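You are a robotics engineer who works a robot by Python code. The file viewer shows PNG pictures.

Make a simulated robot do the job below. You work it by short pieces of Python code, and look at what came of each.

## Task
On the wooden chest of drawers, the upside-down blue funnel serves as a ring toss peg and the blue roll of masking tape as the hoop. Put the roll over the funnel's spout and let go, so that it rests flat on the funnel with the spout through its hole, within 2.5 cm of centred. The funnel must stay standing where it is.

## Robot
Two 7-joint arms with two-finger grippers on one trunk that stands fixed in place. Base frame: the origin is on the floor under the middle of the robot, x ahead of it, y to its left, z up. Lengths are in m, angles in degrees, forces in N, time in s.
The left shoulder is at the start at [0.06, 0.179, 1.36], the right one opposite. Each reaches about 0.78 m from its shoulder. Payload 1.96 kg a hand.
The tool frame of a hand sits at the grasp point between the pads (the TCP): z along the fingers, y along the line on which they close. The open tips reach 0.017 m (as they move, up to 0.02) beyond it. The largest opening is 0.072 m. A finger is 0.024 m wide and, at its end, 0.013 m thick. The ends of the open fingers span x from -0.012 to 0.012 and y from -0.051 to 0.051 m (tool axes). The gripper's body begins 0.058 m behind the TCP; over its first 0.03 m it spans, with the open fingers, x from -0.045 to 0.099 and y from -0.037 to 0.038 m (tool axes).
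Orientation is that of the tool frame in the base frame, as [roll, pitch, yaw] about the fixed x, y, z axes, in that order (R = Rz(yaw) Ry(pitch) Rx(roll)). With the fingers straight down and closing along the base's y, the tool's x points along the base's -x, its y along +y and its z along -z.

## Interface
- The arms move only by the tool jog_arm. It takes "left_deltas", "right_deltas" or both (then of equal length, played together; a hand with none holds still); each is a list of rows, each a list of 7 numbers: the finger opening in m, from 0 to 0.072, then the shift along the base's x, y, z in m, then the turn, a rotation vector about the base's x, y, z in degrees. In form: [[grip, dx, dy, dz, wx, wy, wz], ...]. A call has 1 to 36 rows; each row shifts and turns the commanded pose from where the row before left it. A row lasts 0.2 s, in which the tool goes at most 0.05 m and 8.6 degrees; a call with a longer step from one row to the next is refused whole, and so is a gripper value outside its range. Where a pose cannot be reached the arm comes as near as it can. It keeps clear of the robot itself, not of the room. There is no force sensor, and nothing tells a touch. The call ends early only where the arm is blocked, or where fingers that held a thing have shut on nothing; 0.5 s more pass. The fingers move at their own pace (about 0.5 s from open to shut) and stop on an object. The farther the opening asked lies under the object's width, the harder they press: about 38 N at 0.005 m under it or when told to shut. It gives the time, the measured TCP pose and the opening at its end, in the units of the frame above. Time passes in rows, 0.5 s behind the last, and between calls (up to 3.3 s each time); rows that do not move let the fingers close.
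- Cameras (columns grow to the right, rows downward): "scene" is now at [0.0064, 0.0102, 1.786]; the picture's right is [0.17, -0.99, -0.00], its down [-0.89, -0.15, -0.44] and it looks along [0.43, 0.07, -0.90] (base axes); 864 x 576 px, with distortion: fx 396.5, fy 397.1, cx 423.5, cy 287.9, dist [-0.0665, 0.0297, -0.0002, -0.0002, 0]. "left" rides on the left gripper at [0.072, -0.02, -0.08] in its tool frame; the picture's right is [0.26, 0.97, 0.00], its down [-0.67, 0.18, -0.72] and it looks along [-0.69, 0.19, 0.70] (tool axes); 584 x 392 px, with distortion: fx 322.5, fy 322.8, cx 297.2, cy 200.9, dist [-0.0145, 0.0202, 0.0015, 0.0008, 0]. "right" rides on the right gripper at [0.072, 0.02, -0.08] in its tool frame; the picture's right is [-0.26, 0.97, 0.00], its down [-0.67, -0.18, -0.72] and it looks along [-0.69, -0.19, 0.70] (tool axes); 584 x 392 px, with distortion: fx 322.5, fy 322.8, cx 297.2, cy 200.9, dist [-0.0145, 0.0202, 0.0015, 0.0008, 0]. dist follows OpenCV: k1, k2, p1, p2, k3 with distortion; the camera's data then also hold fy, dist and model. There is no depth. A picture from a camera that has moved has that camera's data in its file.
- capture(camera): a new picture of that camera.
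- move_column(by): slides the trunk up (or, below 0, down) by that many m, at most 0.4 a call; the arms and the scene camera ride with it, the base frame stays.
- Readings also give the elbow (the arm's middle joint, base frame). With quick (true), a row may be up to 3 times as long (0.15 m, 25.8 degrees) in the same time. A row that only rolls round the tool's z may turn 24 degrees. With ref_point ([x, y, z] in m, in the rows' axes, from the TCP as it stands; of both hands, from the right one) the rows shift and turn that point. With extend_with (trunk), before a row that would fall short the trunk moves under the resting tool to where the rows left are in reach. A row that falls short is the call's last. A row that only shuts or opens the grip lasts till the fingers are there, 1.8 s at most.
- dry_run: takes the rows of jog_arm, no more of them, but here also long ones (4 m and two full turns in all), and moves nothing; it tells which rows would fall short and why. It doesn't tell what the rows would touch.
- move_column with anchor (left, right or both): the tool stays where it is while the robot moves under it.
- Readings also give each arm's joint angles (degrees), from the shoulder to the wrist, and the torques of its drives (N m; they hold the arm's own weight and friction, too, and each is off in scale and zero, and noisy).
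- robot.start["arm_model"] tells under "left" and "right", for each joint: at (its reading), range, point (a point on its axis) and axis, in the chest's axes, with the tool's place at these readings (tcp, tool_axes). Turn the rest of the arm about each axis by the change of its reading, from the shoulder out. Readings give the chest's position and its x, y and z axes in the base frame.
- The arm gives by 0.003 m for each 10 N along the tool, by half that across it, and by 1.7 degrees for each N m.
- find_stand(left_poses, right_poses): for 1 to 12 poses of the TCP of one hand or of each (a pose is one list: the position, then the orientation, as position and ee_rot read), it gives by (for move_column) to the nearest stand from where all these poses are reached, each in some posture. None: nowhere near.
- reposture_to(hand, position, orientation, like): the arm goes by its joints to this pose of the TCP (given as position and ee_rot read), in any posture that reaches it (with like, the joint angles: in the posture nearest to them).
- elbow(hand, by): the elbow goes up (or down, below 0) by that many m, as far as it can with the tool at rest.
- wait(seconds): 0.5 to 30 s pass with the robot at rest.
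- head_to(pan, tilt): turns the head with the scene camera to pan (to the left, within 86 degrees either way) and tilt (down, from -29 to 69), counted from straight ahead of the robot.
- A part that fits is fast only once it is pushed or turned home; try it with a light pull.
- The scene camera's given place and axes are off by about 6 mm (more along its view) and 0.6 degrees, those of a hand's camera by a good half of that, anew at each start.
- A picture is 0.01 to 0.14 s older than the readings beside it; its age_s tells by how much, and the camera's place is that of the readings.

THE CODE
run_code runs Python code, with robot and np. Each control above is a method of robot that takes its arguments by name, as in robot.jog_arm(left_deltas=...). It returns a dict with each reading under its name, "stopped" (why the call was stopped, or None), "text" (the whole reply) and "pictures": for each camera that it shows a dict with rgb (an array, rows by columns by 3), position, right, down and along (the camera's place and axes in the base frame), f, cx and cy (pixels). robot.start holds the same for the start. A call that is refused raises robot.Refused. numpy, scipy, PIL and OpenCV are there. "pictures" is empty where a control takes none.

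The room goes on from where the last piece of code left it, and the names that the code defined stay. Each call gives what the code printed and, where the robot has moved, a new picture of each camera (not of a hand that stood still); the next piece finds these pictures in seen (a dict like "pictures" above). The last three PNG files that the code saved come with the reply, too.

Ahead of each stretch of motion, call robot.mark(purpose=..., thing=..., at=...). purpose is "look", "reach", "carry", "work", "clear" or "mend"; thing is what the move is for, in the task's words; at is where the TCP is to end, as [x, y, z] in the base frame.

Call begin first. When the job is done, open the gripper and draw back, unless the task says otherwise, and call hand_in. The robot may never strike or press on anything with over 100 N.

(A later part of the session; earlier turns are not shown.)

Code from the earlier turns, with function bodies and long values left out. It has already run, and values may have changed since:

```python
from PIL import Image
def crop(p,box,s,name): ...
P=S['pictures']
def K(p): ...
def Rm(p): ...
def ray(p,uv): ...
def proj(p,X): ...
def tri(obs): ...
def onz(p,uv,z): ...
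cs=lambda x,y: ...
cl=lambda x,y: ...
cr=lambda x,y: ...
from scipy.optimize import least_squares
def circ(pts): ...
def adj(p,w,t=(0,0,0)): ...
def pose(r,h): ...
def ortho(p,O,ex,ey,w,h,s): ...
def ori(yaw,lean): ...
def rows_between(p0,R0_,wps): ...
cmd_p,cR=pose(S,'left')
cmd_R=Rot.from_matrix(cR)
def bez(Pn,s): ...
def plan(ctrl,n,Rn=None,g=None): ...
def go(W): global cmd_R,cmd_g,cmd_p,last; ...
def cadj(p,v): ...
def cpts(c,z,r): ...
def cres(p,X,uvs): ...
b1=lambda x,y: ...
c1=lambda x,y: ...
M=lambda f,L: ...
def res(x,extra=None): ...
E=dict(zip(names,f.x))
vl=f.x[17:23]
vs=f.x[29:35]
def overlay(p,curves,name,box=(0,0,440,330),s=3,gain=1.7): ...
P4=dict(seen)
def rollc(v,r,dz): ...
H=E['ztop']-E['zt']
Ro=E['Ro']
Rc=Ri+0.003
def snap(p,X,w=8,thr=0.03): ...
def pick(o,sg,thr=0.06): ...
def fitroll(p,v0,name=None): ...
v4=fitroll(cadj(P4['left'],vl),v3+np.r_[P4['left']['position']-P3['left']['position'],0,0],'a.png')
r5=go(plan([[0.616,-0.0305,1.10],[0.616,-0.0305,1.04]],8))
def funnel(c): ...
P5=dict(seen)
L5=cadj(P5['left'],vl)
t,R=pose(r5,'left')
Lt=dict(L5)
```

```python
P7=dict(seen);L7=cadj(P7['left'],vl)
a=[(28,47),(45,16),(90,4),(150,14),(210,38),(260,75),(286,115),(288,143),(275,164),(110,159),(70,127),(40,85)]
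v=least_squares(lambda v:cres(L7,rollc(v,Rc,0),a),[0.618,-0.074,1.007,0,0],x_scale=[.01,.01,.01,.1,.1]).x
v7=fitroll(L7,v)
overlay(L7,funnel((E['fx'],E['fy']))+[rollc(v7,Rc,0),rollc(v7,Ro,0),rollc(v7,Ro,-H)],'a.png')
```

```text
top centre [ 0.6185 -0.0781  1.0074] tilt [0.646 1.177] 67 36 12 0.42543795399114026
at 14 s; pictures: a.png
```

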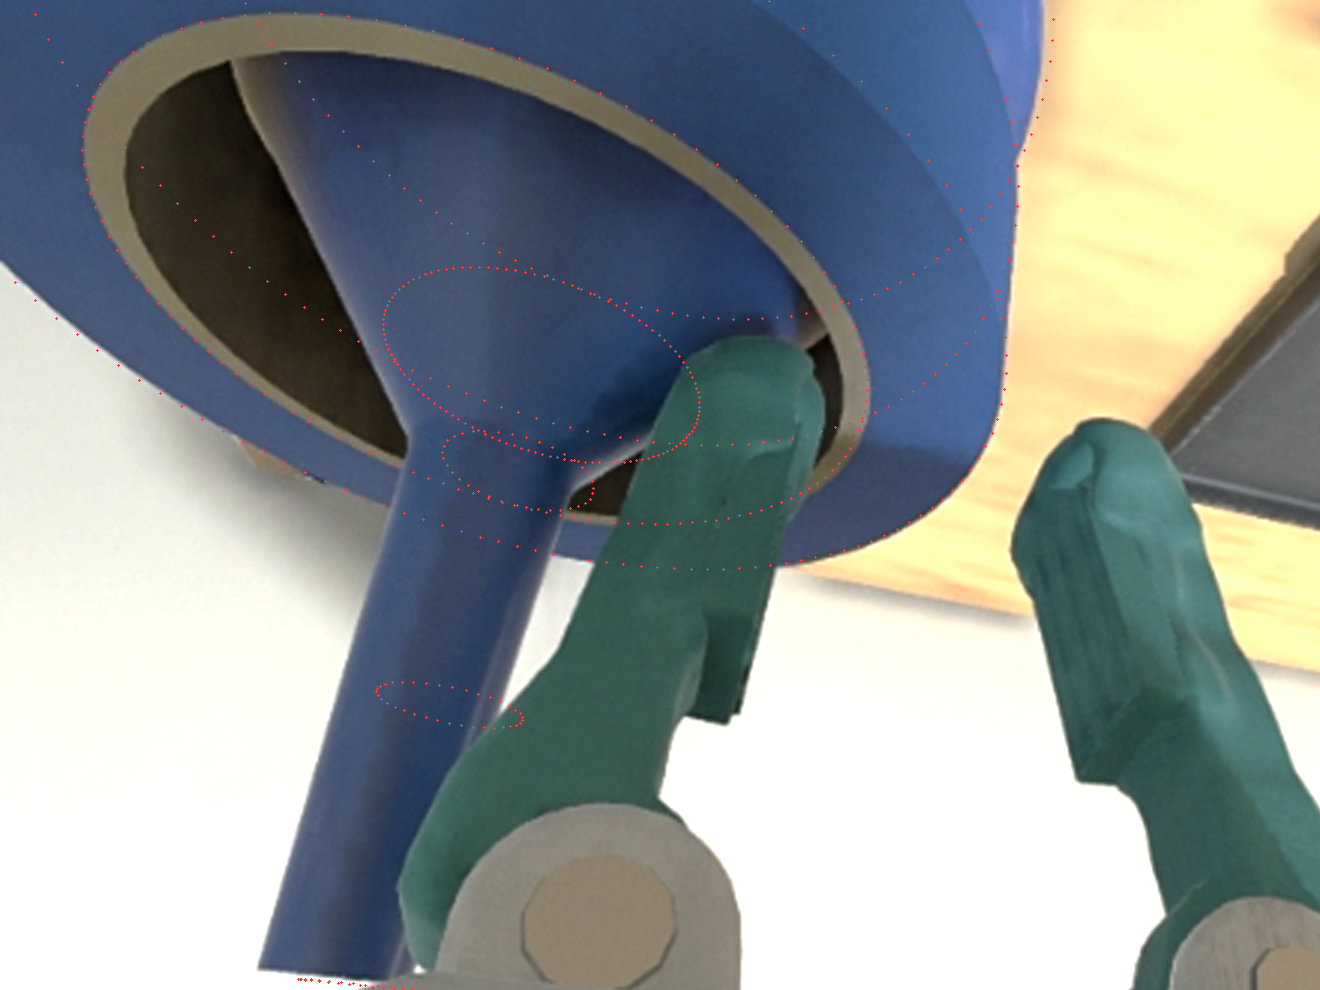

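```python
Z=[0.47,0.08,1.19]
W=plan([[0.612,-0.02,1.10],[0.55,0.04,1.17],Z],12)
W=[(0.072 if p[2]>1.11 else g,p,R_) for g,p,R_ in W]
robot.mark(purpose='clear',thing='blue roll of masking tape',at=Z)
r8=go(W)
```

```text
None [0.47 0.08 1.19]
time: 16.4
left_position: [0.4661, 0.0823, 1.19]
left_ee_rot: [-179.9, 20.1, 179.9]
left_opening: 0.0721
left_joint angles: [-24.9, 23.2, -10.1, 119.9, -4.7, 17.8, 20.3]
left_joint torques: [0.6, -9.7, -0.98, -6.36, 0.01, -0.39, -0.12]
left_elbow: [0.1859, 0.1246, 1.5927]
right_position: [0.3803, -0.2072, 1.2314]
right_ee_rot: [-179.9, -0.1, 180.0]
right_opening: 0.0721
right_joint angles: [11.5, 9.4, 6.8, 126.6, -1.6, 44.1, -3.6]
right_joint torques: [0.87, -7.57, -0.09, -5.31, -0.04, 0.08, -0.09]
right_elbow: [0.1378, -0.192, 1.6201]
left joints allow a turn about the tool's z of: [240.0, -210.0]
trunk travel left (down, up): [-0.905, 0.085]
chest position: [0.0029, 0.0003, 1.3599]
chest axes: [[1.0, 0.0, -0.0015], [0.0, 1.0, 0.0003], [0.0015, -0.0003, 1.0]]
head pan, tilt: [9.6, 63.7]
at 16 s; pictures: scene, left
```

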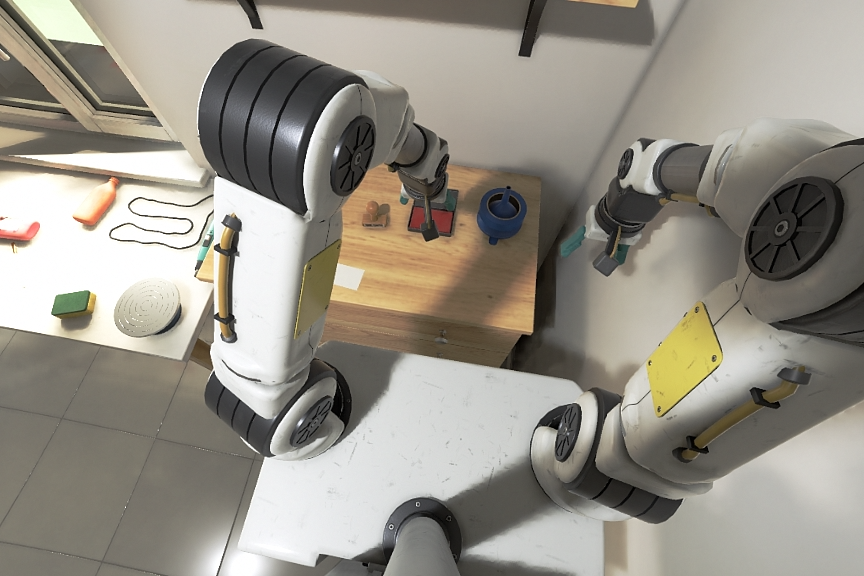

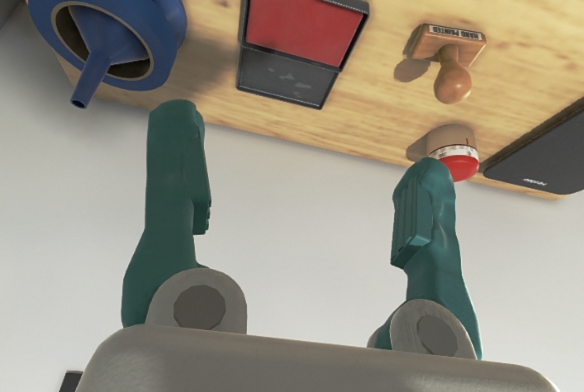

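```python
P8=dict(seen);L8=cadj(P8['left'],vl);S8=cadj(P8['scene'],vs)
cur=[rollc(v7,Rc,0),rollc(v7,Ro,0),cpts((E['fx'],E['fy']),E['ztip'],0.0055)[::20]]
overlay(L8,cur,'a.png',(0,0,220,130),5)
a=Image.fromarray(np.hstack([P['scene']['rgb'][165:260,455:550],P8['scene']['rgb'][165:260,455:550]]));a.resize((a.width*7,a.height*7),Image.BICUBIC).save('b.png')
print('tip',onz(L8,(78,103),E['ztip']),onz(S8,(508,187.3),E['ztip']),'start',E['fx'],E['fy'])
```

```text
tip [ 0.6182 -0.0761  1.0757] [ 0.6187 -0.0769  1.0757] start 0.6185307361487433 -0.07419360325390882
at 16 s; pictures: a.png, b.png
```

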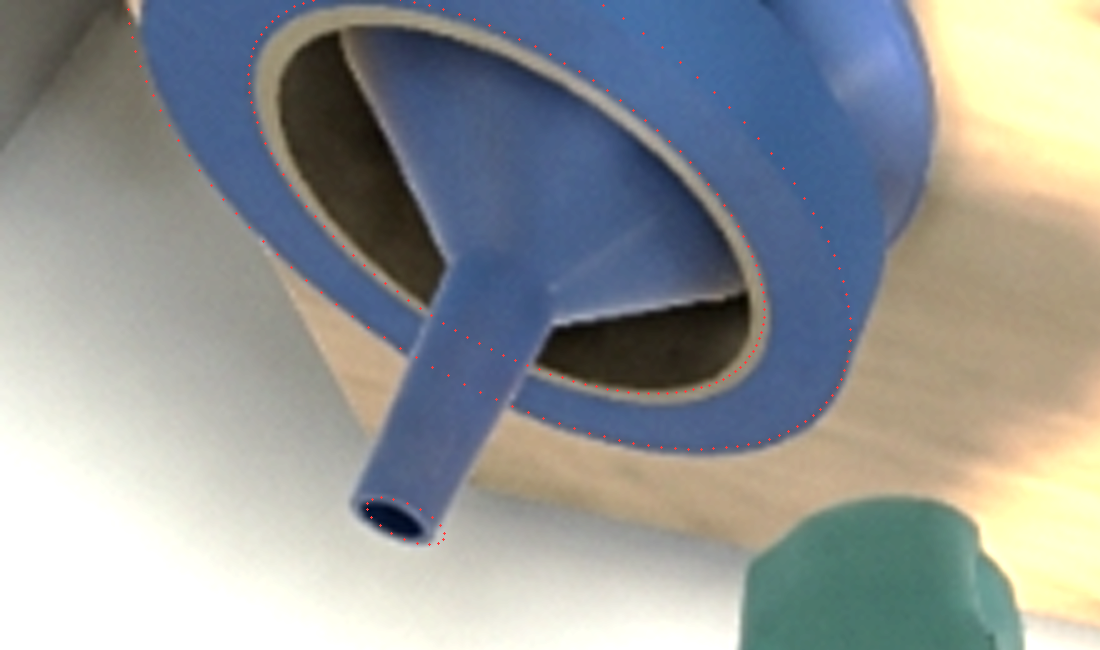

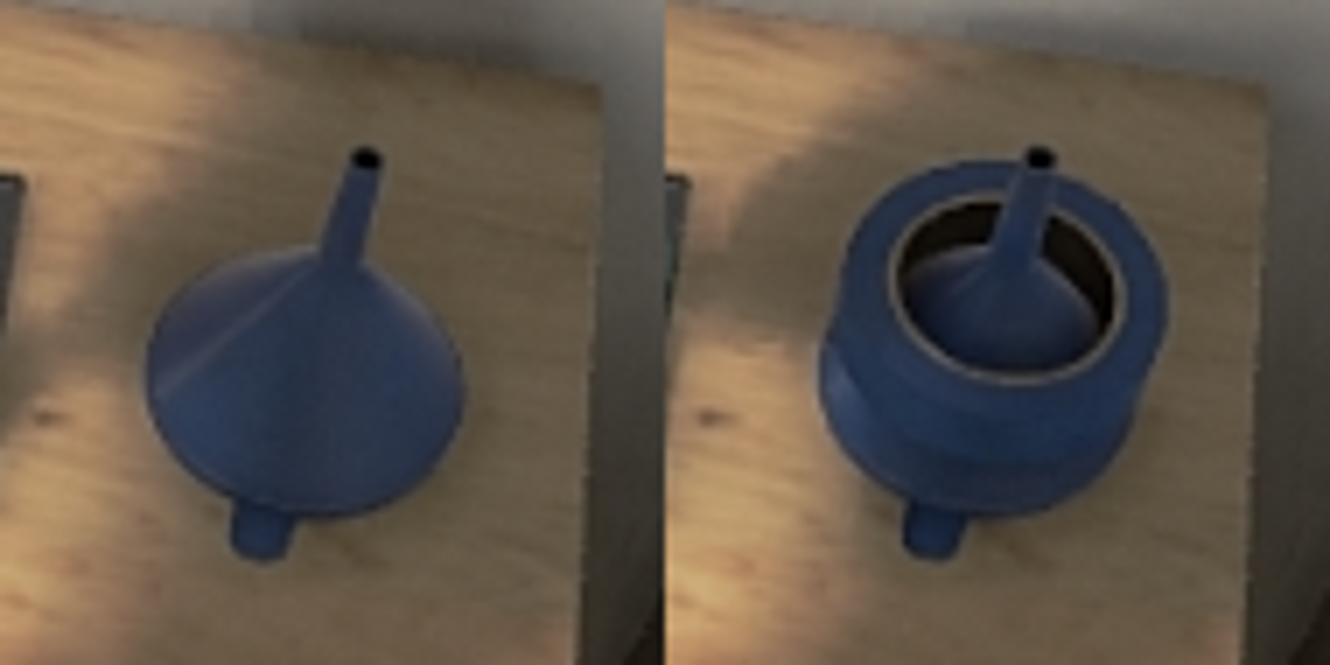

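Request:
hand_in()

```text
Handed in.
```

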